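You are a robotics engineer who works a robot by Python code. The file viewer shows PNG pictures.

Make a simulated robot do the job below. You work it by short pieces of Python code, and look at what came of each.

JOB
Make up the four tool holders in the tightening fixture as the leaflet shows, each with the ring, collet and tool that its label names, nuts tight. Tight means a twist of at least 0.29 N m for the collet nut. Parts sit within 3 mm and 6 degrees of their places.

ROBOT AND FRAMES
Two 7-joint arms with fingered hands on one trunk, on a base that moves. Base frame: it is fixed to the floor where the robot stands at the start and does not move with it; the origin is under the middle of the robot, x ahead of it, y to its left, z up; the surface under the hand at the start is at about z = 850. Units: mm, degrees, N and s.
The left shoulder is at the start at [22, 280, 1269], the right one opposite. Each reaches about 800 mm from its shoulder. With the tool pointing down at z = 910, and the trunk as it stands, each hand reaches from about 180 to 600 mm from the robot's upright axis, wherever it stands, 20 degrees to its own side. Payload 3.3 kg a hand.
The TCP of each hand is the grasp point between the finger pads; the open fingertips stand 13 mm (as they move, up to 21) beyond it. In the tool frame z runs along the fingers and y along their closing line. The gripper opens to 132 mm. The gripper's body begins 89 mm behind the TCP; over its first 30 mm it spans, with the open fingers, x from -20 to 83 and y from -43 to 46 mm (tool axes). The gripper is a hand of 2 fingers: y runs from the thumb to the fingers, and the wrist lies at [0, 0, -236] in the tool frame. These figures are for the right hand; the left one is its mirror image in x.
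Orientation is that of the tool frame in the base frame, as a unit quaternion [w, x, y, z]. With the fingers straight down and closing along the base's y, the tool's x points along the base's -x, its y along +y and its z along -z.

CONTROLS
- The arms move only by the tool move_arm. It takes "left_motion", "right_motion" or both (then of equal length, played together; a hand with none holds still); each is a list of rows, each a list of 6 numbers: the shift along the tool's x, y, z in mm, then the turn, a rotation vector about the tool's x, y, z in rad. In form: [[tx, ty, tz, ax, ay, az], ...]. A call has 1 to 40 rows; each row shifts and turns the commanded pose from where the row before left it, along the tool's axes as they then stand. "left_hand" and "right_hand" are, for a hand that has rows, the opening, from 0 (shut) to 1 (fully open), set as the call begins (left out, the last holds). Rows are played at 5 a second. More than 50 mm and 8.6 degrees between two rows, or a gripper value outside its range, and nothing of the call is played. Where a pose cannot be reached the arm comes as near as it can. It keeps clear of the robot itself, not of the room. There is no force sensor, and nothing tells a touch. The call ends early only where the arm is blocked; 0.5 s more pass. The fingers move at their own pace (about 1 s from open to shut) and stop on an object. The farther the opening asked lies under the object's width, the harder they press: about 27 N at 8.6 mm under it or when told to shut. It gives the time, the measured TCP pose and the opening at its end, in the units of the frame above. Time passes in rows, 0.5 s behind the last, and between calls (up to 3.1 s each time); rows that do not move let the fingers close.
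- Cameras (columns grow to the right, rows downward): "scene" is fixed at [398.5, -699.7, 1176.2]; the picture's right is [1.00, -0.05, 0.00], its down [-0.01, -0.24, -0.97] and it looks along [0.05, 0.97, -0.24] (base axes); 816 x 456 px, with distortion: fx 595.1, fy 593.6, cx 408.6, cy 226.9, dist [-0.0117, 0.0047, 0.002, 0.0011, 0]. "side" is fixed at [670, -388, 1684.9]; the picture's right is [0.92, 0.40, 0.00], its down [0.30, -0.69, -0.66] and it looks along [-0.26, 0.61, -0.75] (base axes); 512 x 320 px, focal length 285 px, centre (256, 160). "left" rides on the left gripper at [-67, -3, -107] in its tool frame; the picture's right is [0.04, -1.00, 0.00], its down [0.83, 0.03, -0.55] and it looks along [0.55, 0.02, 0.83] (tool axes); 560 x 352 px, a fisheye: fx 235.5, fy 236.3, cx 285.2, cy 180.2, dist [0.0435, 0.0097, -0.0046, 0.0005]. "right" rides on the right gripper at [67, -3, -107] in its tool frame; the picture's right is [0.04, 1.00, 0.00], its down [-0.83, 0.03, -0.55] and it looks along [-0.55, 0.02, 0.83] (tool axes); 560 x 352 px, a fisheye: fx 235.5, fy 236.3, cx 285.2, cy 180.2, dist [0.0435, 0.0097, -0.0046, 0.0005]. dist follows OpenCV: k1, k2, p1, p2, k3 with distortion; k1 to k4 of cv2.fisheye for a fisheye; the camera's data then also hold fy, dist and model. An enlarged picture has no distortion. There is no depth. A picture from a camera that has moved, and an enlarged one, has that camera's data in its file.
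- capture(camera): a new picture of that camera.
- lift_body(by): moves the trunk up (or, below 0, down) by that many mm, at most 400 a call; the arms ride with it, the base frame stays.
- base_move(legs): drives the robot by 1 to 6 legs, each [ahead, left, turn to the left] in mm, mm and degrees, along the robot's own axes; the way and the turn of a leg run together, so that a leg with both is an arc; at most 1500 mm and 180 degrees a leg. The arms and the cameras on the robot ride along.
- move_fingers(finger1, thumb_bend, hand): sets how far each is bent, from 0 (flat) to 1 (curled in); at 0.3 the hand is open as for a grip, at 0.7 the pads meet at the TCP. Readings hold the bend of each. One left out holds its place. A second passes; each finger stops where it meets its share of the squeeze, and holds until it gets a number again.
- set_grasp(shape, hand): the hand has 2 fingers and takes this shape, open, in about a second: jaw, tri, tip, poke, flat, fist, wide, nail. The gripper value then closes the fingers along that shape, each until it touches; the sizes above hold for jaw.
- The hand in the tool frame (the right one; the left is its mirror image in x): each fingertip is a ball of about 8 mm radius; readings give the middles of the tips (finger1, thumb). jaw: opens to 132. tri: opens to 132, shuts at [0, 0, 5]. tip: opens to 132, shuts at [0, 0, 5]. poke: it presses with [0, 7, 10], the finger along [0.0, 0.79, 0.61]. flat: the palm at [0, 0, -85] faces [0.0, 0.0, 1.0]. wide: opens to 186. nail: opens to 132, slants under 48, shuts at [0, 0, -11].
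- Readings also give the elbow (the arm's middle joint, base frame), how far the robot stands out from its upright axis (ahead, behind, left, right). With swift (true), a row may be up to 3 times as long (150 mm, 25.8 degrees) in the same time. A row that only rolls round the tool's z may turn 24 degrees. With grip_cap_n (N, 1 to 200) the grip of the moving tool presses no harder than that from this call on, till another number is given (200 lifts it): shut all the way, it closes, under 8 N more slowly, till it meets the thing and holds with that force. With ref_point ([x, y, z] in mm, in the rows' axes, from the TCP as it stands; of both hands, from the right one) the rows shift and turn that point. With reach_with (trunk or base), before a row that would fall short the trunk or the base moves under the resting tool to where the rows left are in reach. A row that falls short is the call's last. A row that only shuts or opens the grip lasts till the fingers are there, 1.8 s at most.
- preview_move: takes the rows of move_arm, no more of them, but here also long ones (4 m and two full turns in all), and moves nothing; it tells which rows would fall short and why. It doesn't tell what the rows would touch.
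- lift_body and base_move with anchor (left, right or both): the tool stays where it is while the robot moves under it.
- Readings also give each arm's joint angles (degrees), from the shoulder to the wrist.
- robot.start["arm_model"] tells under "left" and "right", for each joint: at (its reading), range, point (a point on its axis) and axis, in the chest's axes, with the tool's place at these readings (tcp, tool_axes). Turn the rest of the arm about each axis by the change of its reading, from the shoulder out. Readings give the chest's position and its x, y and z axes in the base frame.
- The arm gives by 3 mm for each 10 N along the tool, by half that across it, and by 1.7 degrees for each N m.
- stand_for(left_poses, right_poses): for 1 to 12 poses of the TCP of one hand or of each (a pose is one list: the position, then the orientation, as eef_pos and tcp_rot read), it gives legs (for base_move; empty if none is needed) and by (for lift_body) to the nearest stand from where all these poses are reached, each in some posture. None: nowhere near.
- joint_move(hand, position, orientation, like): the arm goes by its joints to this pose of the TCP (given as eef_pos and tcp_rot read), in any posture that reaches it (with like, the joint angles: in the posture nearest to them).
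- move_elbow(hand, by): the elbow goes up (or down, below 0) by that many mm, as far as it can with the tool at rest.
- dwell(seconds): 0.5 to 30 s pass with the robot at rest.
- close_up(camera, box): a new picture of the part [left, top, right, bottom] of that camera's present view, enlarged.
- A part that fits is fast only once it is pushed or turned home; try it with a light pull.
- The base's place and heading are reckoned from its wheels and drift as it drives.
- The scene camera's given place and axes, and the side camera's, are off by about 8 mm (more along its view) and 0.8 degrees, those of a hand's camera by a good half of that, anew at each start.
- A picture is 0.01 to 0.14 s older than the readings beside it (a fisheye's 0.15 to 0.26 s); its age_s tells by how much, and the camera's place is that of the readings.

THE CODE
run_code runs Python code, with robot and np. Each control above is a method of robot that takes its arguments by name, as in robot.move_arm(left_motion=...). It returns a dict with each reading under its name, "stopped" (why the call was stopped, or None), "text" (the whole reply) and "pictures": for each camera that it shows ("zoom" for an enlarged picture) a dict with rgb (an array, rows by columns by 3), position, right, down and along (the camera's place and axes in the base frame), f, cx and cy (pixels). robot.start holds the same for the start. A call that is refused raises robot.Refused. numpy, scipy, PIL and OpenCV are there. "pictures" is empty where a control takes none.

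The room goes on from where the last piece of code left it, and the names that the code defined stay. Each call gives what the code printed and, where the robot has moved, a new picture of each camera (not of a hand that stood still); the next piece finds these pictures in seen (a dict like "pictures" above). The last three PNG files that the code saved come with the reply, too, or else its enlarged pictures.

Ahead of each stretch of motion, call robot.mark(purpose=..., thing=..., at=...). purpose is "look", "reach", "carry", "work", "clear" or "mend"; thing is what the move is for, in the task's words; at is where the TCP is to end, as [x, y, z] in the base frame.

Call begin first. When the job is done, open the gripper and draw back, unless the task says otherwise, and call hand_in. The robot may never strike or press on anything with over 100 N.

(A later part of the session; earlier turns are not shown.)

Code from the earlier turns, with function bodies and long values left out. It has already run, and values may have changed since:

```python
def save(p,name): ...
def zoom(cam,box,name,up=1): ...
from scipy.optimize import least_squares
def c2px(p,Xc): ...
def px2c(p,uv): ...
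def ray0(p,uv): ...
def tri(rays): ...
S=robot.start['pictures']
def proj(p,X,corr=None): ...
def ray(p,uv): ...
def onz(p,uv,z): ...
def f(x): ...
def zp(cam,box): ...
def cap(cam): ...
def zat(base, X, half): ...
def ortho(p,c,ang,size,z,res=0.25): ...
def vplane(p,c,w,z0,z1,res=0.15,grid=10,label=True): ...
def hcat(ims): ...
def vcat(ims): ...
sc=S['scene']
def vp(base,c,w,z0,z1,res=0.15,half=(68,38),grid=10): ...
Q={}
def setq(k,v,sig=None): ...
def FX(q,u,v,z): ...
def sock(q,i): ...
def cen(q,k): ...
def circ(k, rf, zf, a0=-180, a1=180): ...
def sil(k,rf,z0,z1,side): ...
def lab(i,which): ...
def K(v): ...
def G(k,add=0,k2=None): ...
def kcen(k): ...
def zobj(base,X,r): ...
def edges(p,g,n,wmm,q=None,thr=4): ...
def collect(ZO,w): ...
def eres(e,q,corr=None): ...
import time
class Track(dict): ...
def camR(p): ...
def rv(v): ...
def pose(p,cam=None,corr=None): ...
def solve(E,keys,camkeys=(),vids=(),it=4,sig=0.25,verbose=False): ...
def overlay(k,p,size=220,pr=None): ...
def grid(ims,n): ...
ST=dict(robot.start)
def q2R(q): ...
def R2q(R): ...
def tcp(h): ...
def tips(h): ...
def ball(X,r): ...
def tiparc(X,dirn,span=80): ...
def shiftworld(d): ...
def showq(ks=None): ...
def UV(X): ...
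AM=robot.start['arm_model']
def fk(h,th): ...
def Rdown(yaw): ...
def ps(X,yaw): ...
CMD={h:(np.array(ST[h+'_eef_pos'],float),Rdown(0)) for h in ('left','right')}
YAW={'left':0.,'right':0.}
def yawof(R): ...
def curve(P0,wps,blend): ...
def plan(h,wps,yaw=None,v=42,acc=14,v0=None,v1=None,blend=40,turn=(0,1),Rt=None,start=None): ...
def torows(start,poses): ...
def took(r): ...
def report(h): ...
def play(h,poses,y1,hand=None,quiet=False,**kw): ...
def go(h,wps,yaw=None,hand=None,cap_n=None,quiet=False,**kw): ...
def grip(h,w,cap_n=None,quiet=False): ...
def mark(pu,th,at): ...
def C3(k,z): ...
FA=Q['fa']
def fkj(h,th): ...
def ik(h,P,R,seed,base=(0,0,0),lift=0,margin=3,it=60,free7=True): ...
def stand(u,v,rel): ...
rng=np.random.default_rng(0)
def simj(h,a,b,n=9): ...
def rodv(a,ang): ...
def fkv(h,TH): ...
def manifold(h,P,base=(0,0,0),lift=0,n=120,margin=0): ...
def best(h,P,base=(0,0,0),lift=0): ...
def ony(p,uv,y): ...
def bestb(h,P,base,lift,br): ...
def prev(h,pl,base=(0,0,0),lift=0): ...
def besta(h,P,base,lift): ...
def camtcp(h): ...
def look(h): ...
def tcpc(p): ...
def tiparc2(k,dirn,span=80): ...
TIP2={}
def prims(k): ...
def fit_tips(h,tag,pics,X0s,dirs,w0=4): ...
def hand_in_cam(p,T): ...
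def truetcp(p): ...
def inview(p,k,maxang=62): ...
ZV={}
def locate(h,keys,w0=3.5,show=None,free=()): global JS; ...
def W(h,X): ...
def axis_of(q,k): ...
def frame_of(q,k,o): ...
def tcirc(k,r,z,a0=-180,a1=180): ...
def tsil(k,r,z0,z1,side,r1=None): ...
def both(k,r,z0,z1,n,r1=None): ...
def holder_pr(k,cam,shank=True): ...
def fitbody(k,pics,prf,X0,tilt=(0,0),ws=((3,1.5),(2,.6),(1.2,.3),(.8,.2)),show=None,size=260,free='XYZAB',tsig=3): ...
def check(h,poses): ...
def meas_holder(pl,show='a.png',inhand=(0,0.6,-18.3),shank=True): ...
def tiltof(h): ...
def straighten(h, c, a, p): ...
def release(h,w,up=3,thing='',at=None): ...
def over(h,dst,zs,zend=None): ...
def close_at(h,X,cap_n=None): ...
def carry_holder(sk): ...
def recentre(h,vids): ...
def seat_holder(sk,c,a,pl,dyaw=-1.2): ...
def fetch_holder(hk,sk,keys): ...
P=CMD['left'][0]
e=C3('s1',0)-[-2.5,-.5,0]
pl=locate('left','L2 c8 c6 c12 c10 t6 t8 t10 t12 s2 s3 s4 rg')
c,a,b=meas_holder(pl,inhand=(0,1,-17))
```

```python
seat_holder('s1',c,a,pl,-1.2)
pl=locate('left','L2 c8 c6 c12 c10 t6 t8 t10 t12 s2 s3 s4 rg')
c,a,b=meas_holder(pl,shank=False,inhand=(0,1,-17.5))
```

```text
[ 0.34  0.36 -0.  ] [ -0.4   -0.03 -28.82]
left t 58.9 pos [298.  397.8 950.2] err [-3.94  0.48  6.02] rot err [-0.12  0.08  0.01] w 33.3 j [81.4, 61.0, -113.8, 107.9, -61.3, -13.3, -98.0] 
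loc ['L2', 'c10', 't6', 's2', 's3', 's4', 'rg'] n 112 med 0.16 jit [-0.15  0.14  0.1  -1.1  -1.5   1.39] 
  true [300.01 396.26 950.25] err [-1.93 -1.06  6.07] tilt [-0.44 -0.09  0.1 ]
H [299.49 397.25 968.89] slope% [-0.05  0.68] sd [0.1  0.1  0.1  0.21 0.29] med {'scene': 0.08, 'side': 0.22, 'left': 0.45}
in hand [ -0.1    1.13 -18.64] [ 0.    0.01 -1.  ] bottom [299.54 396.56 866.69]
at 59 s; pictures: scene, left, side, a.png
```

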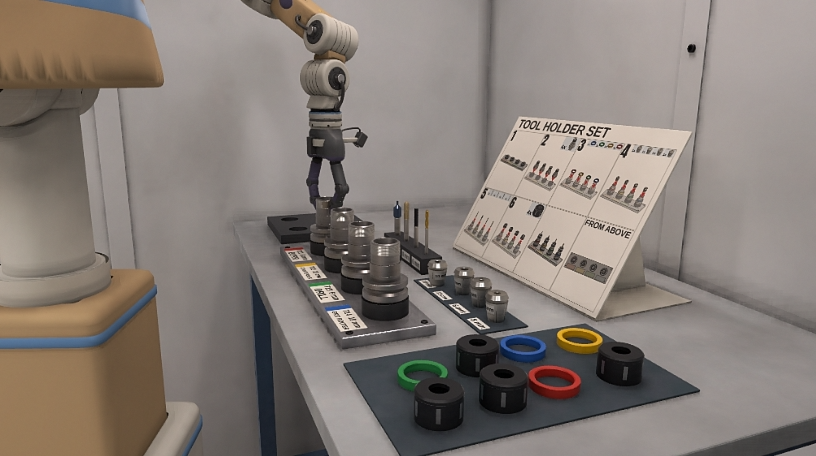

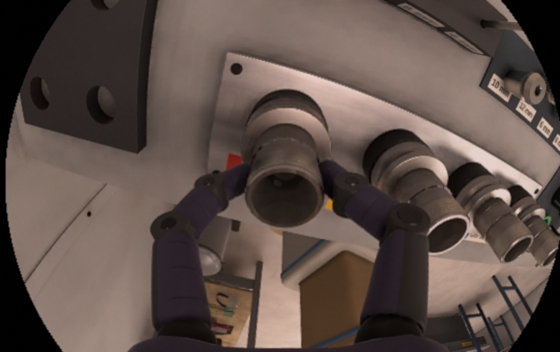

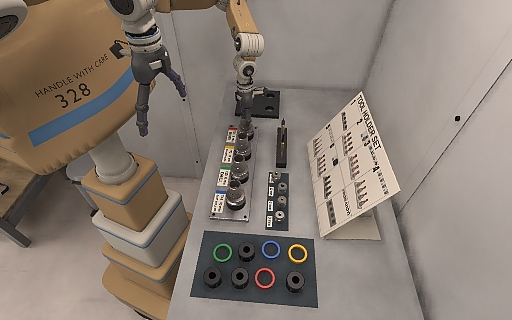

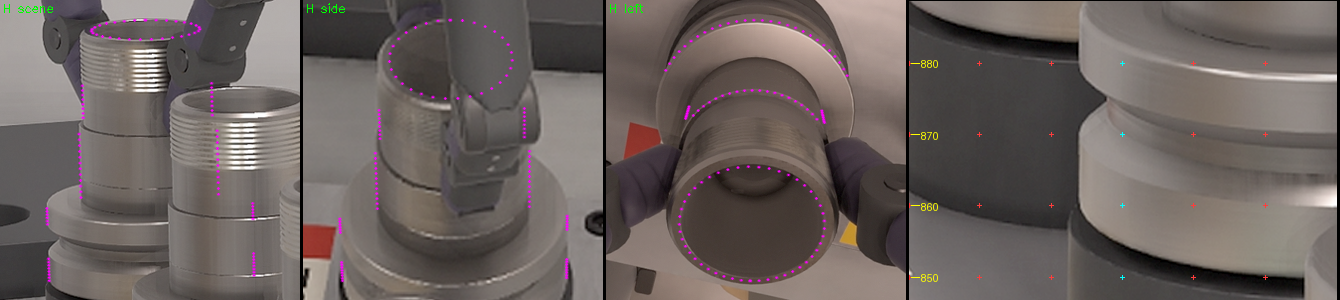

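```python
for n,uv,zs2 in (('bin foot',(316,215),(0,)),('bin lid',(320,257),(300,450)),('bench',(372,243),(0,)),('bench2',(385,270),(0,500,800))):
    print(n,[UV(onz(S['left'],uv,z)).round() for z in zs2])
X,e=tri([ray(S['left'],(320,257)),ray(ZV['left3'][0][0][1] if False else dict(seen['left'],cam='left'),(209,255))]); print(X,UV(X),e)
CH1=np.array([4,2.5,1269.]); CH0=CH1; CHR=np.eye(3)
TR=(('t12',940),('n4',880),('s4',1085),('ry',867),('s1',928),('s4',1000),('s3',1085),('s4',928),('s1',1085),('t12',1050),('rg',990),('n2',1000))
t0=time.time(); res=[]
for u in (-470,-440,-410,-380):
 for v in (20,50,80,110):
  for rel in (30,36,42,48,54):
   for lift in (60,125,190):
    m=[]; b=stand(u,v,rel)
    for k,z in TR:
        m.append(besta('right',C3(k,z),b,lift))
        if m[-1]<-2: break
    res.append((min(m),u,v,rel,lift,m))
for r_ in sorted(res,reverse=True)[:12]: print(r_)
print(time.time()-t0)
```

```text
bin foot [array([-941.,  327.])]
bin lid [array([-1027.,   355.]), array([-837.,  317.])]
bench [array([-1415.,   -16.])]
bench2 [array([-1879.,   -92.]), array([-1055.,    -6.]), array([-560.,   46.])]
[-474.9   269.61  476.49] [-774.53  293.53] [22.6, 22.6]
(1, -470, 20, 54, 60, [18, 25, 1, 35, 16, 5, 3, 14, 18, 15, 23, 29])
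(0, -380, 110, 30, 60, [16, 12, 0, 25, 24, 3, 0, 13, 22, 16, 22, 35])
(0, -410, 80, 36, 60, [16, 14, 0, 29, 23, 4, 3, 14, 23, 14, 22, 33])
(0, -440, 50, 42, 60, [0, 14, 2, 17, 20, 6, 6, 15, 17, 7, 21, 32])
(-1, -380, 80, 30, 60, [7, 22, -1, 24, 21, 3, 2, 12, 25, 12, 17, 28])
(-1, -410, 50, 42, 125, [7, 22, -1, 34, 20, 8, 2, 21, 15, 13, 22, 32])
(-1, -440, 50, 48, 60, [15, 29, -1, 39, 22, 3, 0, 12, 19, 15, 22, 28])
(-1, -440, 20, 48, 60, [12, 37, -1, 35, 12, 2, 2, 11, 3, 14, 16, 28])
(-2, -440, 20, 54, 125, [24, 13, -2, 41, 16, 7, 0, 19, 15, 16, 25, 31])
(-3, -380, 80, 36, 125, [21, 12, -3])
(-3, -380, 50, 36, 125, [0, 26, -3])
(-3, -380, 20, 48, 190, [10, 24, -3])
25.593310117721558
at 59 s; pictures: none, as the robot has not moved
```

```python
TR=(('t12',930,0),('n4',880,0),('s4',1075,1),('ry',867,0),('s1',928,0),('s4',1010,0),('s3',1060,0),('s4',928,0),('s1',1075,0),('t12',1040,0),('rg',990,0),('n2',880,1),('n3',880,1))
t0=time.time(); res=[]
for u in (-440,-420,-400,-380):
 for v in (50,70,90,110):
  for rel in (27,31,35,39,43):
   for lift in (85,125):
    m=[]; b=stand(u,v,rel)
    for k,z,hi in TR:
        m.append(besta('right',C3(k,z),b,205 if hi else lift))
        if m[-1]<3: break
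    res.append((min(m),u,v,rel,lift,m))
for r_ in sorted(res,reverse=True)[:10]: print(r_)
print(time.time()-t0)
for P in ((200,330,900),(150,300,850),(120,350,800),(200,200,950),(100,380,760),(230,120,950)):
    TH,mg,el=manifold('left',P,lift=125,n=200,margin=3); s_=el[:,0]*.574+el[:,1]*.819; i=np.argsort(-mg)[:1]
    print(P,UV(P).round(),len(TH),'elbow ext',s_.min().round(),s_.max().round(),'best',TH[i].round(),el[i].round(),s_[i].round())
```

```text
(4, -420, 70, 39, 85, [7, 12, 13, 25, 23, 6, 4, 18, 22, 14, 23, 43, 48])
(3, -380, 70, 35, 125, [6, 21, 7, 23, 24, 5, 3, 20, 22, 16, 22, 56, 57])
(3, -400, 70, 39, 125, [12, 9, 9, 23, 25, 6, 3, 21, 24, 11, 25, 44, 54])
(2, -380, 110, 35, 85, [23, 17, 9, 32, 24, 2])
(2, -380, 90, 43, 125, [24, 24, 4, 38, 21, 2])
(2, -380, 90, 31, 85, [11, 17, 11, 32, 23, 3, 2])
(2, -380, 50, 43, 125, [24, 35, 2])
(2, -380, 50, 43, 85, [22, 51, 2])
(2, -380, 50, 39, 125, [14, 31, 4, 36, 24, 2])
(2, -400, 90, 39, 85, [23, 13, 10, 38, 24, 2])
16.64522957801819
(200, 330, 900) [-116.  134.] 25 elbow ext 332.0 525.0 best [[  63.   57. -113.  121.  -55.  -35.]] [[ 177.  510. 1304.]] [519.]
(150, 300, 850) [-173.  121.] 59 elbow ext 382.0 504.0 best [[ 29.  54. -85. 116. -56. -49.]] [[ 116.  499. 1227.]] [476.]
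(120, 350, 800) [-185.  178.] 49 elbow ext 307.0 501.0 best [[-20.  48. -30. 105. -44. -51.]] [[ -27.  487. 1194.]] [384.]
(200, 200, 950) [-158.   11.] 7 elbow ext 451.0 471.0 best [[  80.   21. -123.  129.  -65.  -30.]] [[ 294.  362. 1333.]] [465.]
(100, 380, 760) [-195.  213.] 65 elbow ext 217.0 488.0 best [[-14.  53. -47.  94. -27. -39.]] [[  -7.  501. 1206.]] [406.]
(230, 120, 950) [-155.  -75.] 9 elbow ext 355.0 408.0 best [[  83.    5. -121.  115.  -63.  -19.]] [[ 308.  281. 1347.]] [407.]
at 59 s; pictures: none, as the robot has not moved
```

```python
def manifold2(h,P,lift=125,n=400):
    c=np.array([0,0,lift])+CH0; Pt=np.array(P)-c; zt=np.array([0,0,-1.]); rg=np.array(AM[h]['range'],float)[:6]
    TH=rng.uniform(rg[:,0],rg[:,1],(n,6))
    for i in range(40):
        Pk,zk,pts,axs=fkv(h,TH); e=np.c_[Pt-Pk,200*(zt-zk)]
        J=np.concatenate([np.cross(axs,Pk[:,None]-pts),200*np.cross(axs,zk[:,None])],2)
        d=np.degrees(np.linalg.solve(J@J.transpose(0,2,1)+200*np.eye(6),(J@e[...,None]))[...,0]); d*=np.minimum(1,20/np.maximum(abs(d).max(1),1e-9))[:,None]; TH=TH+d
    TH=(TH+180)%360-180; mg=np.minimum(TH-rg[:,0],rg[:,1]-TH).min(1); ok=(np.linalg.norm(e,axis=1)<1)&(mg>=0)
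    return TH[ok],mg[ok],c+pts[ok,3]
for P in ((230,260,980),(230,260,900)):
    TH,mg,el=manifold2('left',P); i=np.argsort(-el[:,2]); print(P)
    for j in i[::max(1,len(i)//10)]: print('  ',TH[j].round(),el[j].round(),round(el[j,0]*.616+el[j,1]*.788))
B2=stand(-400,75,38); print(B2)
CMD['right']=(np.array([285.4,3.9,1280.8]),Rdown(0))
y=FA+38
def seq(*a): return [(C3(k,z),y) for k,z in a]
print('rings');prev('right',seq(('rr',990),('rr',867),('rr',995),('s1',995),('s1',925),('s1',995),('ry',995),('ry',867),('ry',995),('s2',995),('s2',925),('s2',995),('rg',995),('rg',867),('rg',995),('s4',995),('s4',925)),B2)
print('tools');prev('right',seq(('c8',1010),('c8',885),('c8',1010),('s4',1010),('t12',1010),('t12',930),('t12',1060),('s2',1060),('s2',1010),('t6',1010),('t6',930),('t6',1060),('s3',1060),('t10',1060),('t10',930),('t10',1060),('s4',1060)),B2)
print('nuts');prev('right',seq(('n4',1000),('n4',880),('n4',1080),('s1',1080),('s1',980),('s1',1080),('n2',1000),('n2',880),('n2',1080),('s3',1080),('s4',1080),('s4',980)),B2)
```

```text
(230, 260, 980)
   [ 102.   26. -146.  132.  -42.  -22.] [ 288.  392. 1428.] 487
   [  99.   29. -140.  132.  -48.  -22.] [ 283.  407. 1414.] 495
   [  98.   30. -139.  132.  -49.  -22.] [ 282.  410. 1412.] 496
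   [  95.   32. -135.  132.  -54.  -23.] [ 278.  419. 1401.] 501
   [  95.   33. -134.  132.  -54.  -23.] [ 277.  420. 1400.] 502
   [  94.   33. -132.  132.  -56.  -23.] [ 275.  423. 1395.] 503
   [  90.   36. -126.  132.  -61.  -23.] [ 269.  434. 1380.] 507
   [  87.   38. -121.  132.  -65.  -23.] [ 263.  440. 1368.] 509
   [  83.   40. -115.  132.  -70.  -24.] [ 257.  447. 1354.] 510
   [  81.   40. -113.  132.  -72.  -24.] [ 254.  449. 1348.] 510
   [  76.   42. -107.  132.  -77.  -24.] [ 248.  453. 1333.] 510
   [  72.   42. -101.  131.  -81.  -25.] [ 242.  456. 1321.] 508
   [  72.   42. -100.  131.  -82.  -25.] [ 240.  456. 1318.] 508
(230, 260, 900)
   [  86.   25. -146.  118.  -37.  -27.] [ 288.  389. 1354.] 484
   [  80.   31. -135.  117.  -46.  -28.] [ 272.  415. 1333.] 495
   [  76.   34. -129.  117.  -51.  -29.] [ 262.  427. 1320.] 498
   [  63.   41. -108.  116.  -65.  -33.] [ 230.  449. 1281.] 496
   [ 53.  42. -94. 115. -74. -36.] [ 207.  456. 1255.] 487
   [   5.   28.  -56.  114.   83. -110.] [  59.  399. 1131.] 350
   [  -6.   22.  -38.  116.   59. -105.] [  14.  372. 1118.] 302
   [ -10.   18.  -30.  117.   46. -104.] [  -4.  356. 1114.] 278
   [ -16.   -9.    9.  118.  -29. -103.] [ -32.  239. 1110.] 169
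   [ -16.    5.  -10.  119.   10. -102.] [ -35.  302. 1109.] 216
   [ -17.    2.   -7.  119.    3. -102.] [ -37.  290. 1109.] 206
(np.float64(-50.00284678915035), np.float64(183.0561572289901), np.float64(56.7483664686188))
rings
Traceback (most recent call last):
  File "code48", line 18, in <module>
    print('rings');prev('right',seq(('rr',990),('rr',867),('rr',995),('s1',995),('s1',925),('s1',995),('ry',995),('ry',867),('ry',995),('s2',995),('s2',925),('s2',995),('rg',995),('rg',867),('rg',995),('s4',995),('s4',925)),B2)
                   ~~~~^^^^^^^^^^^^^^^^^^^^^^^^^^^^^^^^^^^^^^^^^^^^^^^^^^^^^^^^^^^^^^^^^^^^^^^^^^^^^^^^^^^^^^^^^^^^^^^^^^^^^^^^^^^^^^^^^^^^^^^^^^^^^^^^^^^^^^^^^^^^^^^^^^^^^^^^^^^^^^^^^^^^^^^^^^^^^^^^^^^^^^^^^^^^^^^^^^^^^^^^^^^^
  File "code22", line 4, in prev
    rows=torows(CMD[h],[(Rb.T@(np.array(P,float)-c),Rdown(y-base[2])) for P,y in pl]); r=robot.preview_move(**{h+'_motion':rows}); print('  ',r['text'].split('\n')[0]); return r
                                                                                         ~~~~~~~~~~~~~~~~~~^^^^^^^^^^^^^^^^^^^^^^
Refused: row 17 goes too far
at 59 s; pictures: scene, side
```

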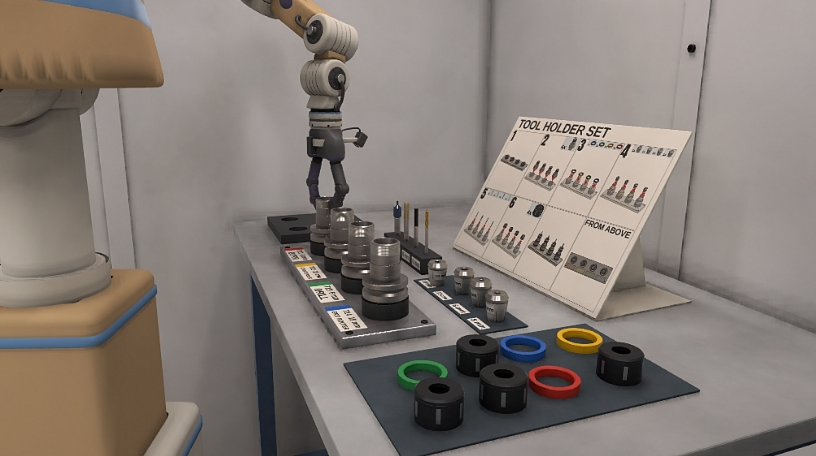

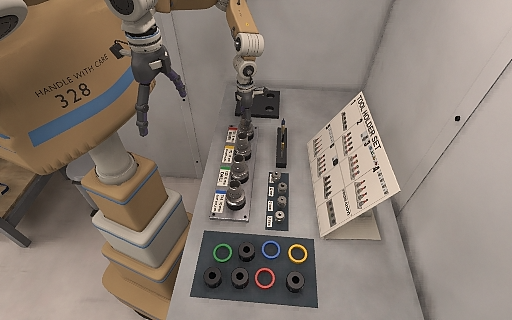

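```python
for P in ((260,90,1200),(280,110,1180),(260,60,1150),(300,100,1120)):
    TH,mg,el=manifold2('left',P,n=800); m=TH[:,2]<0; TH,mg,el=TH[m],mg[m],el[m]; s_=el[:,0]*.616+el[:,1]*.788; j=mg.argmax(); print(P,s_.min().round(),s_.max().round(),TH[j].round(),el[j].round(),mg[j].round())
print('rings');prev('right',seq(('rr',990),('rr',867),('rr',995),('s1',995),('s1',925),('s1',995),('ry',995),('ry',867),('ry',995),('s2',995),('s2',925)),B2)
prev('right',seq(('s2',995),('rg',995),('rg',867),('rg',995),('s3',995),('s3',925),('rb',995),('rb',867),('rb',995),('s4',995),('s4',925)),B2)
print('tools');prev('right',seq(('c8',1010),('c8',885),('c8',1010),('s4',1010),('t12',1010),('t12',930),('t12',1060),('s2',1060),('s2',1010),('t6',1010),('t6',930),('t6',1060),('s3',1060),('t10',1060),('t10',930),('t10',1060),('s4',1060)),B2)
print('nuts');prev('right',seq(('n4',1000),('n4',880),('n4',1080),('s1',1080),('s1',980),('s1',1080),('n2',1000),('n2',880),('n2',1080),('s3',1080),('s4',1080),('s4',980)),B2)
```

```text
(260, 90, 1200) 223.0 410.0 [ 127.    8. -103.  123.  -63.   27.] [ 256.  291. 1568.] 21.0
(280, 110, 1180) 267.0 428.0 [ 125.   10. -108.  123.  -62.   23.] [ 263.  306. 1555.] 21.0
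(260, 60, 1150) 221.0 389.0 [ 121.   -1. -107.  119.  -59.   19.] [ 273.  249. 1539.] 22.0
(300, 100, 1120) 286.0 427.0 [ 119.    5. -118.  116.  -56.   15.] [ 282.  279. 1525.] 28.0
rings
   right hand would fall short: row 1, 2, 3, 4 (row 1: joint 4 at its end (1 is at the shoulder); short by 557.0 mm and 0.0 degrees; another posture of the arm reaches the last pose; with reach_with the robot looks for a place from which the rows are in reach)
   every row is in reach
tools
   right hand would fall short: row 17 (row 17: joint 4, 5 at its end (1 is at the shoulder); short by 23.0 mm and 0.0 degrees; another posture of the arm reaches the last pose; with reach_with the robot looks for a place from which the rows are in reach)
nuts
   right hand would fall short: row 1, 2, 3, 4, 7, 10, 11 (row 1: joint 3, 4 at its end (1 is at the shoulder); short by 539.0 mm and 0.0 degrees; another posture of the arm reaches the last pose; with reach_with the robot looks for a place from which the rows are in reach)
at 59 s; pictures: scene, side
```

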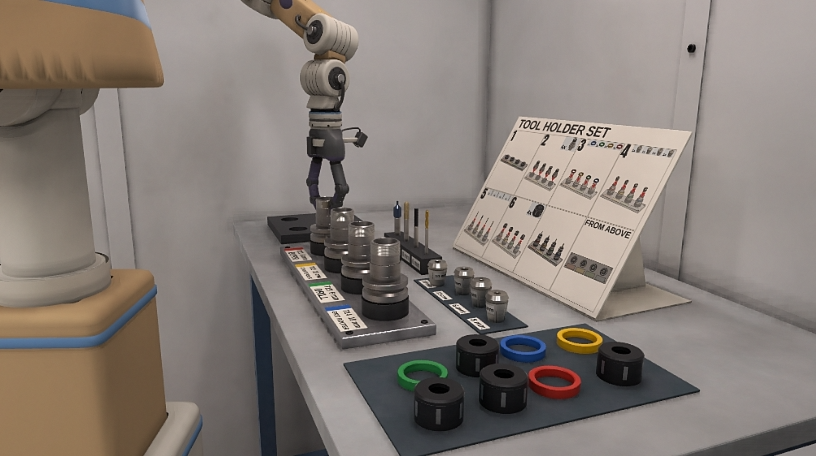

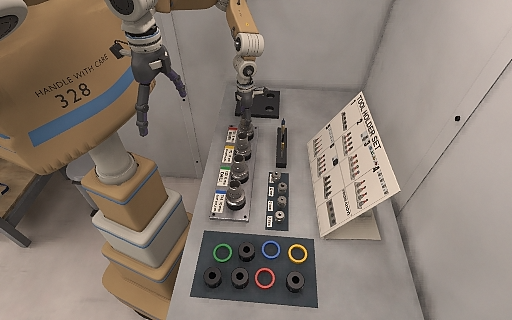

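```python
B2=stand(-405,72,38)
def rel2w(x,y_,z,B=B2): return np.array([B[0],B[1],0])+rv([0,0,B[2]])@np.array([x,y_,z],float)
def w2rel(X,B=B2): return rv([0,0,B[2]]).T@(np.array(X,float)-[B[0],B[1],0])
print({k:w2rel(C3(k,0))[:2].round().tolist() for k in 's1 s2 s3 s4 rr ry rg rb n1 n2 n3 n4 c8 c10 t12 t6'.split()})
pre=[(rel2w(350,-250,1080),y)]
def V(x,y_,z): return [(rel2w(x,y_,z),y)]
print('rings');prev('right',pre+seq(('rr',960),('rr',867),('rr',930))+V(340,-350,995)+seq(('s1',995),('s1',925),('s1',995),('ry',940),('ry',867),('ry',940),('s2',995),('s2',925)),B2)
print('nuts');prev('right',pre+seq(('n4',960),('n4',880),('n4',940))+V(400,-300,1075)+seq(('s1',1075),('s1',980),('s1',1075))+V(400,-300,1075)+seq(('n1',950),('n1',880),('n1',940))+V(350,-400,1040)+seq(('s3',1075),('s3',980)),B2)
for lf in (0,40,80):
    print('s4 high',lf);prev('right',pre+seq(('n2',950),('n2',880),('n2',940))+V(300,-450,1000)+V(300,-350,1075)+seq(('s4',1075),('s4',980)),B2,lf)
    prev('right',pre+seq(('t10',1000),('t10',930),('t10',1060),('s4',1060),('s4',1010)),B2,lf)
```

```text
{'s1': [376.0, -176.0], 's2': [309.0, -263.0], 's3': [241.0, -349.0], 's4': [173.0, -436.0], 'rr': [113.0, -696.0], 'ry': [237.0, -691.0], 'rg': [50.0, -565.0], 'rb': [177.0, -636.0], 'n1': [110.0, -605.0], 'n2': [-9.0, -616.0], 'n3': [53.0, -660.0], 'n4': [176.0, -752.0], 'c8': [259.0, -568.0], 'c10': [349.0, -426.0], 't12': [510.0, -249.0], 't6': [420.0, -366.0]}
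rings
   every row is in reach
nuts
   right hand would fall short: row 3 (row 3: the arm is stretched; short by 10.0 mm and 0.0 degrees; another posture of the arm reaches the last pose; with reach_with the robot looks for a place from which the rows are in reach)
s4 high 0
   right hand would fall short: row 7 (row 7: joint 3, 4, 5 at its end (1 is at the shoulder); short by 27.0 mm and 0.0 degrees; another posture of the arm reaches the last pose; with reach_with the robot looks for a place from which the rows are in reach)
   right hand would fall short: row 5 (row 5: joint 5 at its end (1 is at the shoulder); short by 20.0 mm and 0.0 degrees; another posture of the arm reaches the last pose; with reach_with the robot looks for a place from which the rows are in reach)
s4 high 40
   right hand would fall short: row 5, 6, 7 (row 5: joint 3, 5 at its end (1 is at the shoulder); short by 186.0 mm and 0.0 degrees; another posture of the arm reaches the last pose; with reach_with the robot looks for a place from which the rows are in reach)
   every row is in reach
s4 high 80
   every row is in reach
   every row is in reach
at 59 s; pictures: scene, side
```

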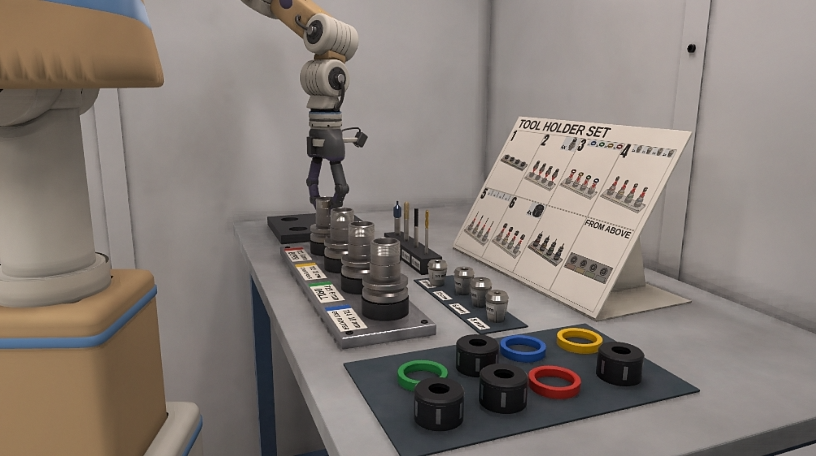

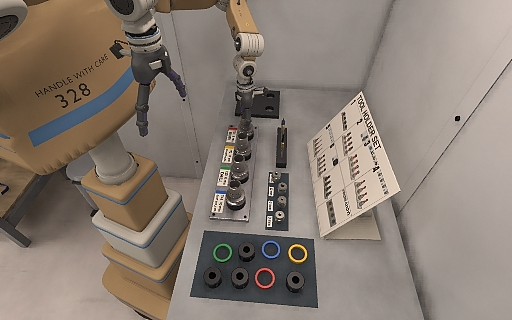

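```python
def pv(h,pl,base,lift=0):
    Rb=rv([0,0,base[2]]); c=np.array([base[0],base[1],lift])
    rows=torows(CMD[h],[(Rb.T@(np.array(P,float)-c),Rdown(y_-base[2])) for P,y_ in pl]); t=robot.preview_move(**{h+'_motion':rows})['text'].split('\n')[0]
    return 'ok' if 'every row' in t else t[28:125]
for u,v,rel in ((-395,50,38),(-395,55,35),(-410,40,41),(-385,60,33)):
    B=stand(u,v,rel); y=FA+rel; Vv=lambda x,y_,z:[(rel2w(x,y_,z,B),y)]; pre=Vv(350,-250,1080)
    print(u,v,rel,{k:w2rel(C3(k,0),B)[:2].round().tolist() for k in 's1 s4 n4 t12'.split()})
    print('  n4',pv('right',pre+seq(('n4',960),('n4',870),('ry',860)),B))
    print('  t12',pv('right',pre+seq(('t12',1000),('t12',915),('t12',1060),('s2',1075),('s3',1075),('s3',980)),B))
    print('  c10',pv('right',pre+seq(('c10',950),('c10',885),('c10',1010),('s4',1012),('s4',925)),B))
    print('  t10',[pv('right',pre+seq(('t10',1000),('t10',925),('t10',1060),('s4',1060),('s4',1010)),B,lf) for lf in (50,80)])
    print('  n2',pv('right',pre+seq(('n2',950),('n2',880),('n2',940))+Vv(300,-450,1000)+Vv(300,-350,1075)+seq(('s4',1075),('s4',980)),B,80))
```

```text
-395 50 38 {'s1': [382.0, -153.0], 's4': [179.0, -413.0], 'n4': [181.0, -729.0], 't12': [516.0, -225.0]}
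  n4 ok
  t12  row 3 (row 3: joint 3 at its end (1 is at the shoulder); short by 22.0 mm and 0.0 degrees; anoth
  c10 ok
  t10 ['ok', ' row 3 (row 3: joint 3 at its end (1 is at the shoulder); short by 16.0 mm and 0.0 degrees; anoth']
  n2 ok
-395 55 35 {'s1': [387.0, -136.0], 's4': [197.0, -407.0], 'n4': [216.0, -722.0], 't12': [524.0, -202.0]}
  n4 ok
  t12  row 3, 4 (row 3: joint 3 at its end (1 is at the shoulder); short by 63.0 mm and 0.0 degrees; an
  c10 ok
  t10 [' row 3 (row 3: joint 3 at its end (1 is at the shoulder); short by 10.0 mm and 0.0 degrees; anoth', ' row 3 (row 3: joint 3 at its end (1 is at the shoulder); short by 38.0 mm and 0.0 degrees; anoth']
  n2 ok
-410 40 41 {'s1': [391.0, -175.0], 's4': [175.0, -424.0], 'n4': [161.0, -740.0], 't12': [521.0, -254.0]}
  n4 ok
  t12  row 3 (row 3: joint 3 at its end (1 is at the shoulder); short by 32.0 mm and 0.0 degrees; anoth
  c10 ok
  t10 ['ok', ' row 3 (row 3: joint 3 at its end (1 is at the shoulder); short by 21.0 mm and 0.0 degrees; anoth']
  n2 ok
-385 60 33 {'s1': [380.0, -122.0], 's4': [200.0, -398.0], 'n4': [230.0, -713.0], 't12': [520.0, -182.0]}
  n4 ok
  t12  row 3, 4 (row 3: joint 3 at its end (1 is at the shoulder); short by 60.0 mm and 0.0 degrees; an
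  c10 ok
  t10 [' row 3 (row 3: joint 3 at its end (1 is at the shoulder); short by 8.0 mm and 0.0 degrees; anothe', ' row 3 (row 3: joint 3 at its end (1 is at the shoulder); short by 38.0 mm and 0.0 degrees; anoth']
  n2 ok
at 59 s; pictures: scene, side
```

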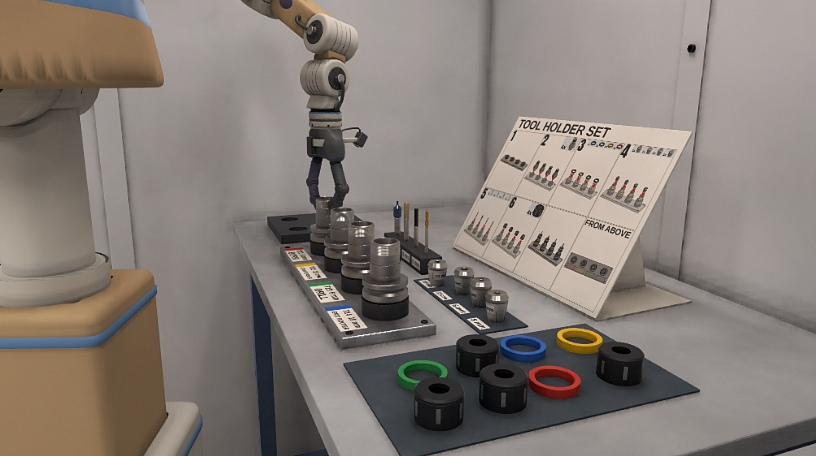

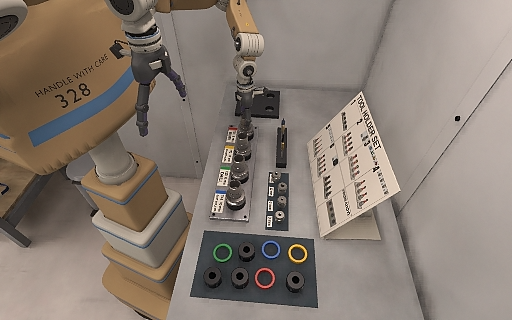

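```python
B2=stand(-397,60,39); print(B2,{k:w2rel(C3(k,0),B2)[:2].round().tolist() for k in 's1 s4 n4 t12 ry'.split()})
def clearance(k,others,yaw,rgrip,zgrip):
    d=rv([0,0,yaw])@[0,1.,0]; m=1e9
    for s_ in (1,-1):
        for dz,off,rr in ((0,0,8.5),(12,4.5,9),(26,9.5,12),(45,14,11)):
            X=cen(Q,k)+s_*d[:2]*(rgrip+8+off)
            for o_ in others:
                r,top={'n':(25,885),'r':(28,864),'c':(16.5,893),'t':(8,962)}[o_[0]]
                dh=np.linalg.norm(X-cen(Q,o_))-r; dv=zgrip+dz-top
                m=min(m,(np.hypot(max(dh,0),dv) if dv>0 else dh)-rr)
    return m
RN='rg rb ry rr n1 n2 n3 n4'.split()
for k in ('ry','rr','rb','rg'):
    print(k,{a:round(clearance(k,[o for o in RN if o!=k],FA+a,33,862)) for a in range(90,270,15)})
def play2(pl_,pr2,yl,yr,hl=None,hr=None):
    n=max(len(pl_),len(pr2)); pl_=pl_+[pl_[-1]]*(n-len(pl_)); pr2=pr2+[pr2[-1]]*(n-len(pr2))
    for i in range(0,n,40):
        a={'left_motion':torows(CMD['left'],pl_[i:i+40]),'right_motion':torows(CMD['right'],pr2[i:i+40])}
        if i==0 and hl is not None: a['left_hand']=hl
        if i==0 and hr is not None: a['right_hand']=hr
        r=robot.move_arm(**a); took(r); CMD['left']=pl_[i:i+40][-1]; CMD['right']=pr2[i:i+40][-1]
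        if r['stopped']: print(r['text']); raise RuntimeError('stopped')
    YAW['left'],YAW['right']=yl,yr; report('left'); report('right')
for yr in (100,130):
  for wp in ([[370,-250,1130],[330,-520,1010],[240,-660,975]],):
    pr2,_=plan('right',wp,yaw=yr,blend=100); print(yr,len(pr2),check('right',pr2))
P=CMD['left'][0]; pl_,_=plan('left',[P+[0,0,75],[330,230,1110],[265,75,1190]],yaw=20,Rt=[0,0,0],blend=[30,80],turn=(.15,1)); print(len(pl_),check('left',pl_))
```

```text
(np.float64(-42.340841892817714), np.float64(169.81630522949348), np.float64(57.7483664686188)) {'s1': [375.0, -168.0], 's4': [167.0, -425.0], 'n4': [164.0, -741.0], 't12': [507.0, -243.0], 'ry': [226.0, -680.0]}
ry {90: 4, 105: 7, 120: 15, 135: 20, 150: 8, 165: 1, 180: 1, 195: 7, 210: 19, 225: 20, 240: 10, 255: 5}
rr {90: -9, 105: -9, 120: -5, 135: 7, 150: 13, 165: 8, 180: 9, 195: 13, 210: 6, 225: 4, 240: 6, 255: -6}
rb {90: -8, 105: -9, 120: -6, 135: 5, 150: 13, 165: 8, 180: 9, 195: 14, 210: 24, 225: 20, 240: 10, 255: 1}
rg {90: -9, 105: -9, 120: -2, 135: 9, 150: -2, 165: -8, 180: -6, 195: 3, 210: 9, 225: 8, 240: 5, 255: -7}
100 21 True
130 21 True
left hand would fall short: row 12, 13 (row 12: the arm would meet the other arm; short by 4.0 mm and 0.0 degrees; the last pose is in reach with the trunk moved by -50.0 mm; with reach_with the robot looks for a place from which the rows are in reach)
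13 False
at 59 s; pictures: scene, side
```

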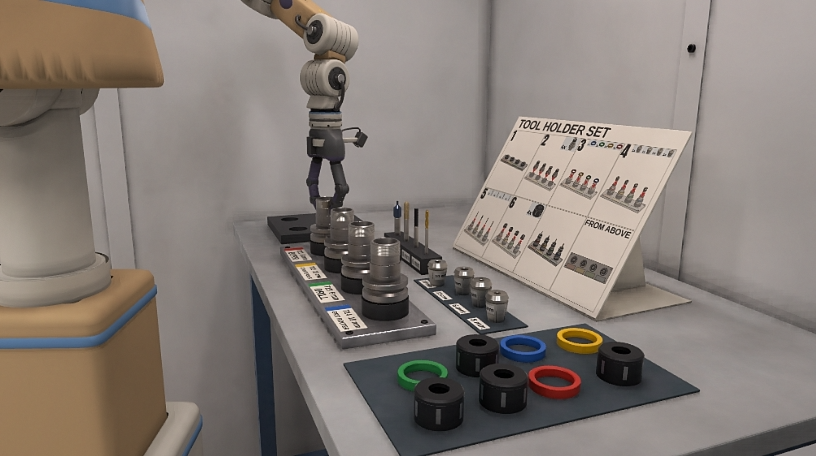

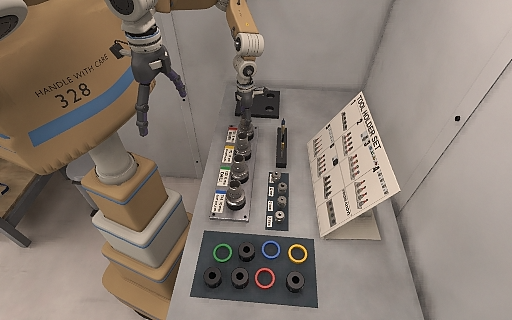

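```python
release('left',0.53,5,'tool holder',at=[265,75,1190])
P=CMD['left'][0]; pl_,yl=plan('left',[P+[0,0,70],[330,230,1110],[265,75,1190]],yaw=85,Rt=[0,0,0],blend=[30,80],turn=(.15,1),v=25,acc=8)
pr2,yr=plan('right',[[370,-250,1130],[330,-520,1010],[235,-665,975]],yaw=96,blend=100); print(len(pl_),len(pr2))
n=max(len(pl_),len(pr2)); t=robot.preview_move(left_motion=torows(CMD['left'],pl_+[pl_[-1]]*(n-len(pl_))),right_motion=torows(CMD['right'],pr2+[pr2[-1]]*(n-len(pr2))))['text']; print(t[:300]); assert 'every row' in t
play2(pl_,pr2,yl,yr,hr=0.52)
print(ST['left_elbow'],ST['right_elbow'],ST['stands out'],ST['chest position'],ST['robot x, y, heading'])
ims=[]
for k in ('s1','s2','s3','s4'):
    X0=C3(k,969); c,a,im=fitbody('H'+k,[zobj(sc,X0-[0,0,45],62),zobj(S['side'],X0-[0,0,45],62)],lambda k,cam:holder_pr(k,cam,False),X0,size=170); ims+=im
save(hcat(ims),'a.png')
```

```text
20 21
every row is in reach
left fingertips at the last pose, as now bent (base frame): [[221.0, 79.0, 1186.0], [303.0, 72.0, 1186.0]]
right fingertips at the last pose, as now bent (base frame): [[159.0, -674.0, 970.0], [306.0, -658.0, 970.0]]
left t 65.3 pos [ 262.8   75.3 1190.5] err [-2.2  0.3  0.5] rot err [ 0.16 -0.01  0.13] w 71.0 j [121.9, 5.7, -97.4, 121.3, -69.3, 24.5, 23.2] 
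right t 65.3 pos [ 231.3 -665.2  974.1] err [-3.7 -0.2 -0.9] rot err [-0.09  0.24  0.  ] w 68.1 j [95.2, 83.0, -129.8, 68.8, -57.5, 12.3, -106.7] 
[274.1, 282.4, 1542.9] [81.4, -566.8, 1382.0] [347.0, 280.0, 343.0, 757.0] [4.4, -2.6, 1392.3] [-0.7, -2.3, 0.0]
Hs1 [299.55 396.96 968.95] slope% [-0.02  0.5 ] sd [0.09 0.2  0.1  0.2  0.42] med {'scene': 0.1, 'side': 0.12}
Hs2 [335.09 292.44 968.95] slope% [0.06 0.38] sd [0.08 0.18 0.1  0.2  0.41] med {'scene': 0.09, 'side': 0.18}
Hs3 [370.77 188.05 969.17] slope% [ 0.27 -0.7 ] sd [0.08 0.17 0.11 0.19 0.42] med {'scene': 0.07, 'side': 0.09}
Hs4 [406.05  83.95 969.09] slope% [0.03 0.24] sd [0.08 0.15 0.11 0.16 0.34] med {'scene': 0.06, 'side': 0.09}
at 65 s; pictures: scene, right, left, side, a.png
```

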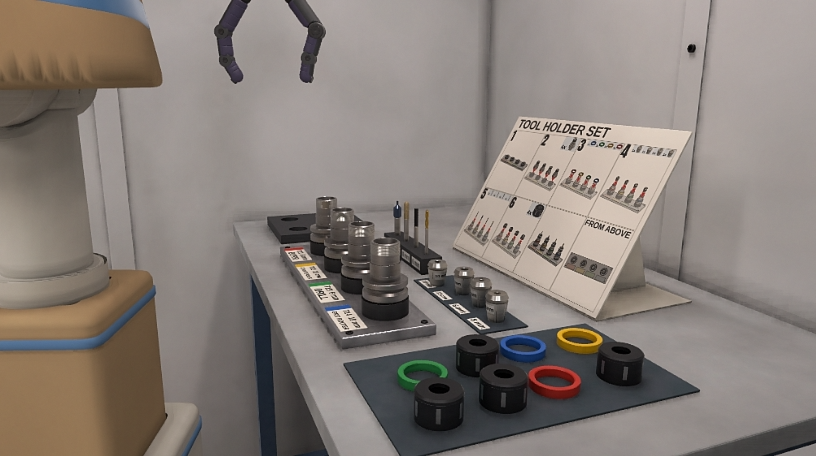

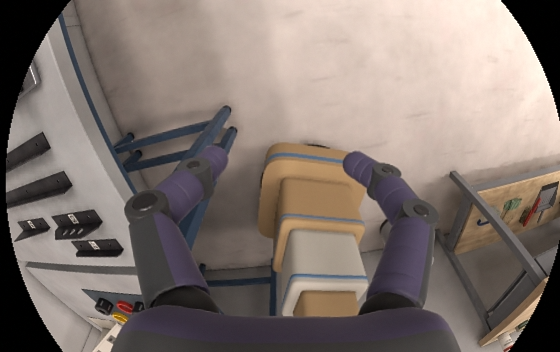

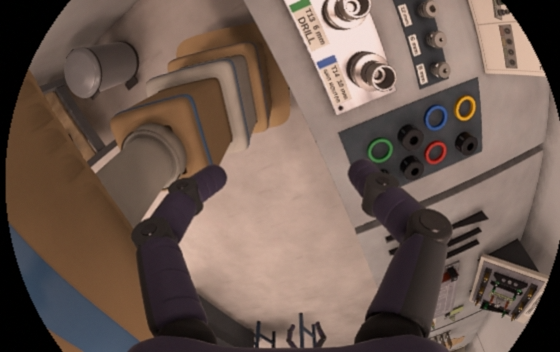

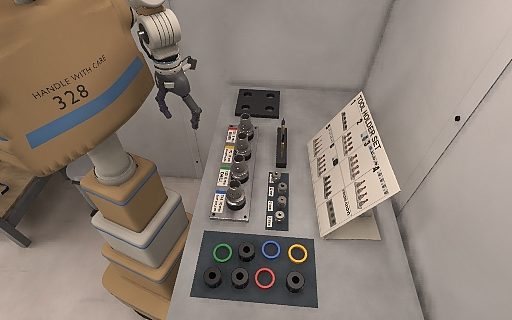

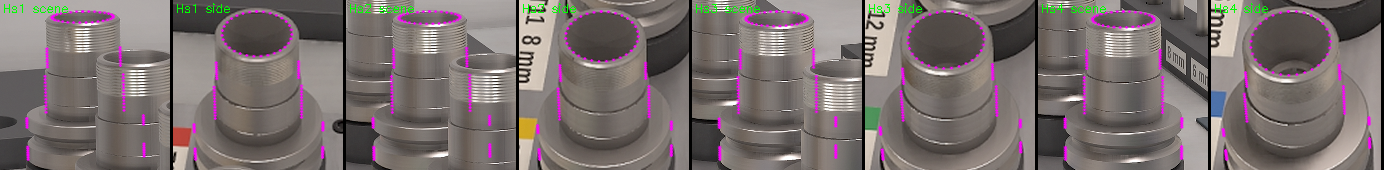

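```python
b0=np.array(ST['robot x, y, heading']); th=np.radians(B2[2]-b0[2]); Vm=np.array([[np.sin(th),-(1-np.cos(th))],[1-np.cos(th),np.sin(th)]])/th
leg=np.linalg.solve(Vm,np.array(B2[:2])-b0[:2]); print(leg)
mark('reach','yellow ring',C3('ry',975))
r=robot.base_move(legs=[[float(leg[0]),float(leg[1]),float(np.degrees(th))]]); took(r); print(r['text'])
save(np.zeros((8,8,3),np.uint8),'a.png')
```

```text
[ 48.68 178.28]
time_s: 68.1
left_eef_pos: [29.8, 437.9, 1190.9]
left_tcp_rot: [0.0, 0.95, -0.313, 0.0]
left_width: 71.0
left_shape: jaw
left_bend: [0.49, 0.49]
left_fingertips: [[0.2, 43.2, 5.2], [-0.5, -44.2, 5.3]]
left_joint angles: [121.9, 5.4, -97.3, 121.3, -69.3, 24.4, 23.5]
left_elbow: [-138.6, 555.2, 1543.6]
right_eef_pos: [646.3, 24.7, 974.3]
right_tcp_rot: [0.003, 0.975, -0.221, -0.001]
right_width: 68.1
right_shape: jaw
right_bend: [0.49, 0.49]
right_fingertips: [[0.3, 41.9, 5.0], [0.1, -42.3, 5.2]]
right_joint angles: [94.9, 82.8, -129.9, 68.4, -57.2, 12.7, -106.8]
right_elbow: [478.9, -51.4, 1380.5]
trunk travel left (down, up): [-675.0, 86.0]
robot x, y, heading: [-42.3, 177.7, 58.4]
stands out: [348.0, 293.0, 343.0, 757.0]
chest position: [-38.4, 178.6, 1393.1]
chest axes: [[0.5232, 0.8522, -0.0043], [-0.8522, 0.5232, 0.0016], [0.0036, 0.0029, 1.0]]
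at 68 s; pictures: scene, right, left, side, a.png
```

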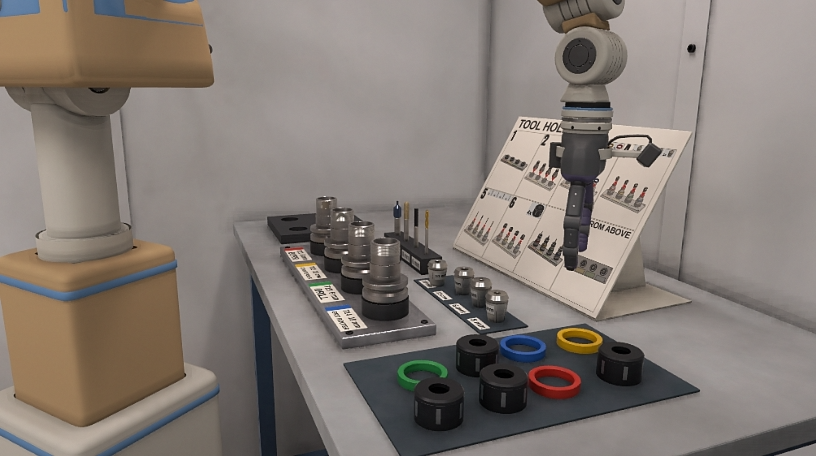

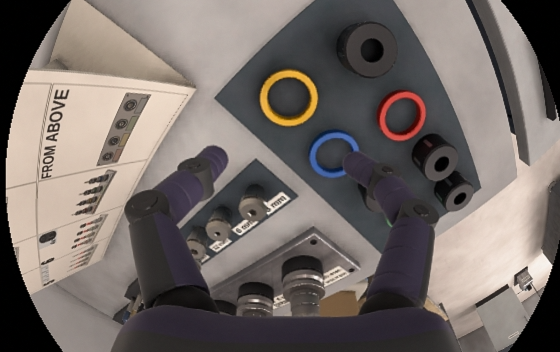

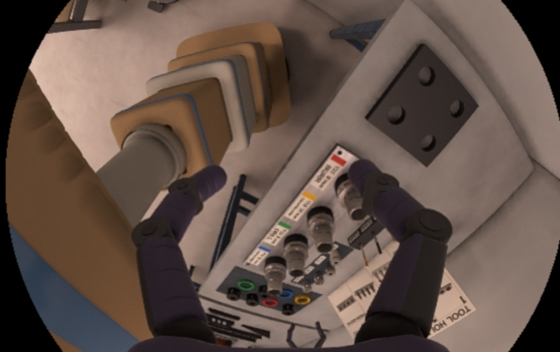

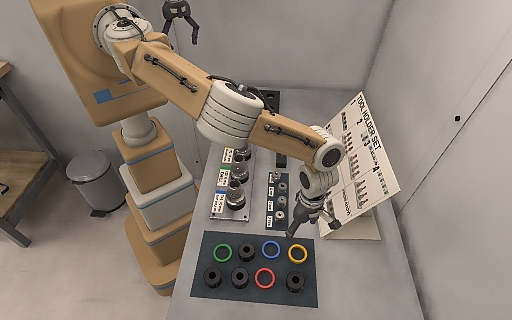

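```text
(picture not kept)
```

```python
DR=np.zeros(3)  # drift: dx,dy,dyaw about the robot's place
BP=np.array(ST['robot x, y, heading'])
def fixp(p):
    if p['cam'] in('left','right'):
        Rz=rv([0,0,DR[2]]); c=np.array([BP[0],BP[1],0.])
        p['position']=c+Rz@(np.array(p['position'])-c)+[DR[0],DR[1],0]
        for k in('right','down','along'): p[k]=Rz@np.array(p[k])
        p.pop('_R',None)
    return p
def zp(cam,box):
    p=robot.close_up(camera=cam,box=[float(b) for b in box])['pictures']['zoom']; p['cam']=cam; return fixp(p)
def cap(cam):
    p=robot.capture(camera=cam)['pictures'][cam]; p['cam']=cam; return fixp(p)
raw=cap('right'); cl={('ry',864):(288,96),('rr',864):(402,115),('rb',864):(334,153),('n4',885):(371,50),('c8',893):(256,207),('n3',885):(442,164)}
def f(x):
    global DR; DR=x; p=fixp(dict(raw)); return np.concatenate([proj(p,C3(*k))[0]-uv for k,uv in cl.items()])
s=least_squares(f,np.zeros(3)); DR=s.x; print(DR,s.fun)
for h,yr in (('left',85),('right',96)):
    P,R=CMD[h]; Rz=rv([0,0,BP[2]+DR[2]]); CMD[h]=(np.array([BP[0]+DR[0],BP[1]+DR[1],0])+Rz@(P-[b0[0],b0[1],0]),Rz@R); YAW[h]=YAW[h]+BP[2]+DR[2]
pr_=locate('right','ry rr rb n4 n3 n2 c8 c6 s4',show='a.png')
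```

```text
[ 1.86 -9.35 -1.09] [ 0.43  0.52  1.92  0.17  0.6   1.51  1.38 -2.49 -4.52  4.31  0.39 -1.21]
loc ['ry', 'rr', 'rb', 'n4', 'n3', 'n2', 'c8', 'c6', 's4'] n 258 med 0.07 jit [-0.02  0.09  0.22 -1.11 -2.25 -1.9 ] 
  true [646.09   5.92 974.63] err [ 1.51 -2.82 -0.37] tilt [-0.46  0.41 -0.1 ]
at 68 s; pictures: a.png
```

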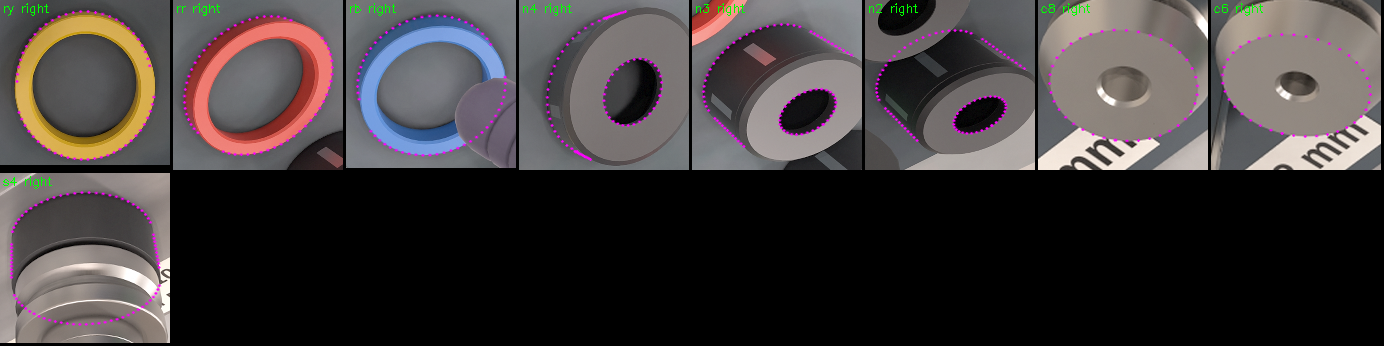

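```python
P,R=truetcp(pr_); X0s=[P+R@np.array(t) for t in ST['right_fingertips']]
T,Z,E=fit_tips('right','FR2',[[S['side'],pr_],[sc,S['side'],pr_]],X0s,[R@np.array([0,-.35,.94]),R@np.array([0,.35,.94])],2)
print([R.T@(t-P) for t in T],ST['right_fingertips'])
imt=[overlay(k,p,160,[(tiparc2(k,TIP2[k],180),12),(ball(T[k[-1]=='b'],18),1)]) for k,p in Z]
H='right'
mark('reach','yellow ring',C3('ry',867))
go(H,[W(H,C3('ry',915)),W(H,C3('ry',869))],blend=25,v=25,acc=7,yaw=FA+135)
pr_=locate(H,'ry rr rb n4 n3 n1 c8 c6 s4')
print(C3('ry',867.3)-truetcp(pr_)[0])
save(vcat([hcat(imt),hcat([zat(sc,C3('ry',865),(50,28))['rgb'],zobj(pr_,C3('ry',860),55)['rgb']])]),'a.png')
```

```text
[array([ 3.59, 40.07, -2.13]), array([  0.99, -42.55,   2.86])] [[0.3, 41.9, 5.0], [0.1, -42.3, 5.2]]
right t 69.8 pos [653.7  17.7 867.6] err [ 1.6  16.84 -1.77] rot err [-0.22  0.05  1.07] w 68.2 j [57.0, 66.2, -120.8, 45.1, -31.6, 26.6, -98.4] 
loc ['ry', 'rr', 'rb', 'n4', 'n3', 'n1', 'c8', 'c6'] n 66 med 0.36 jit [-0.31 -0.3  -0.48 -0.2  -0.82 -1.74] 
  true [653.44  -0.55 869.87] err [ 1.34 -1.41  0.5 ] tilt [0.27 0.35 0.28]
[ 0.17 -1.42 -2.57]
at 70 s; pictures: scene, right, side, a.png
```

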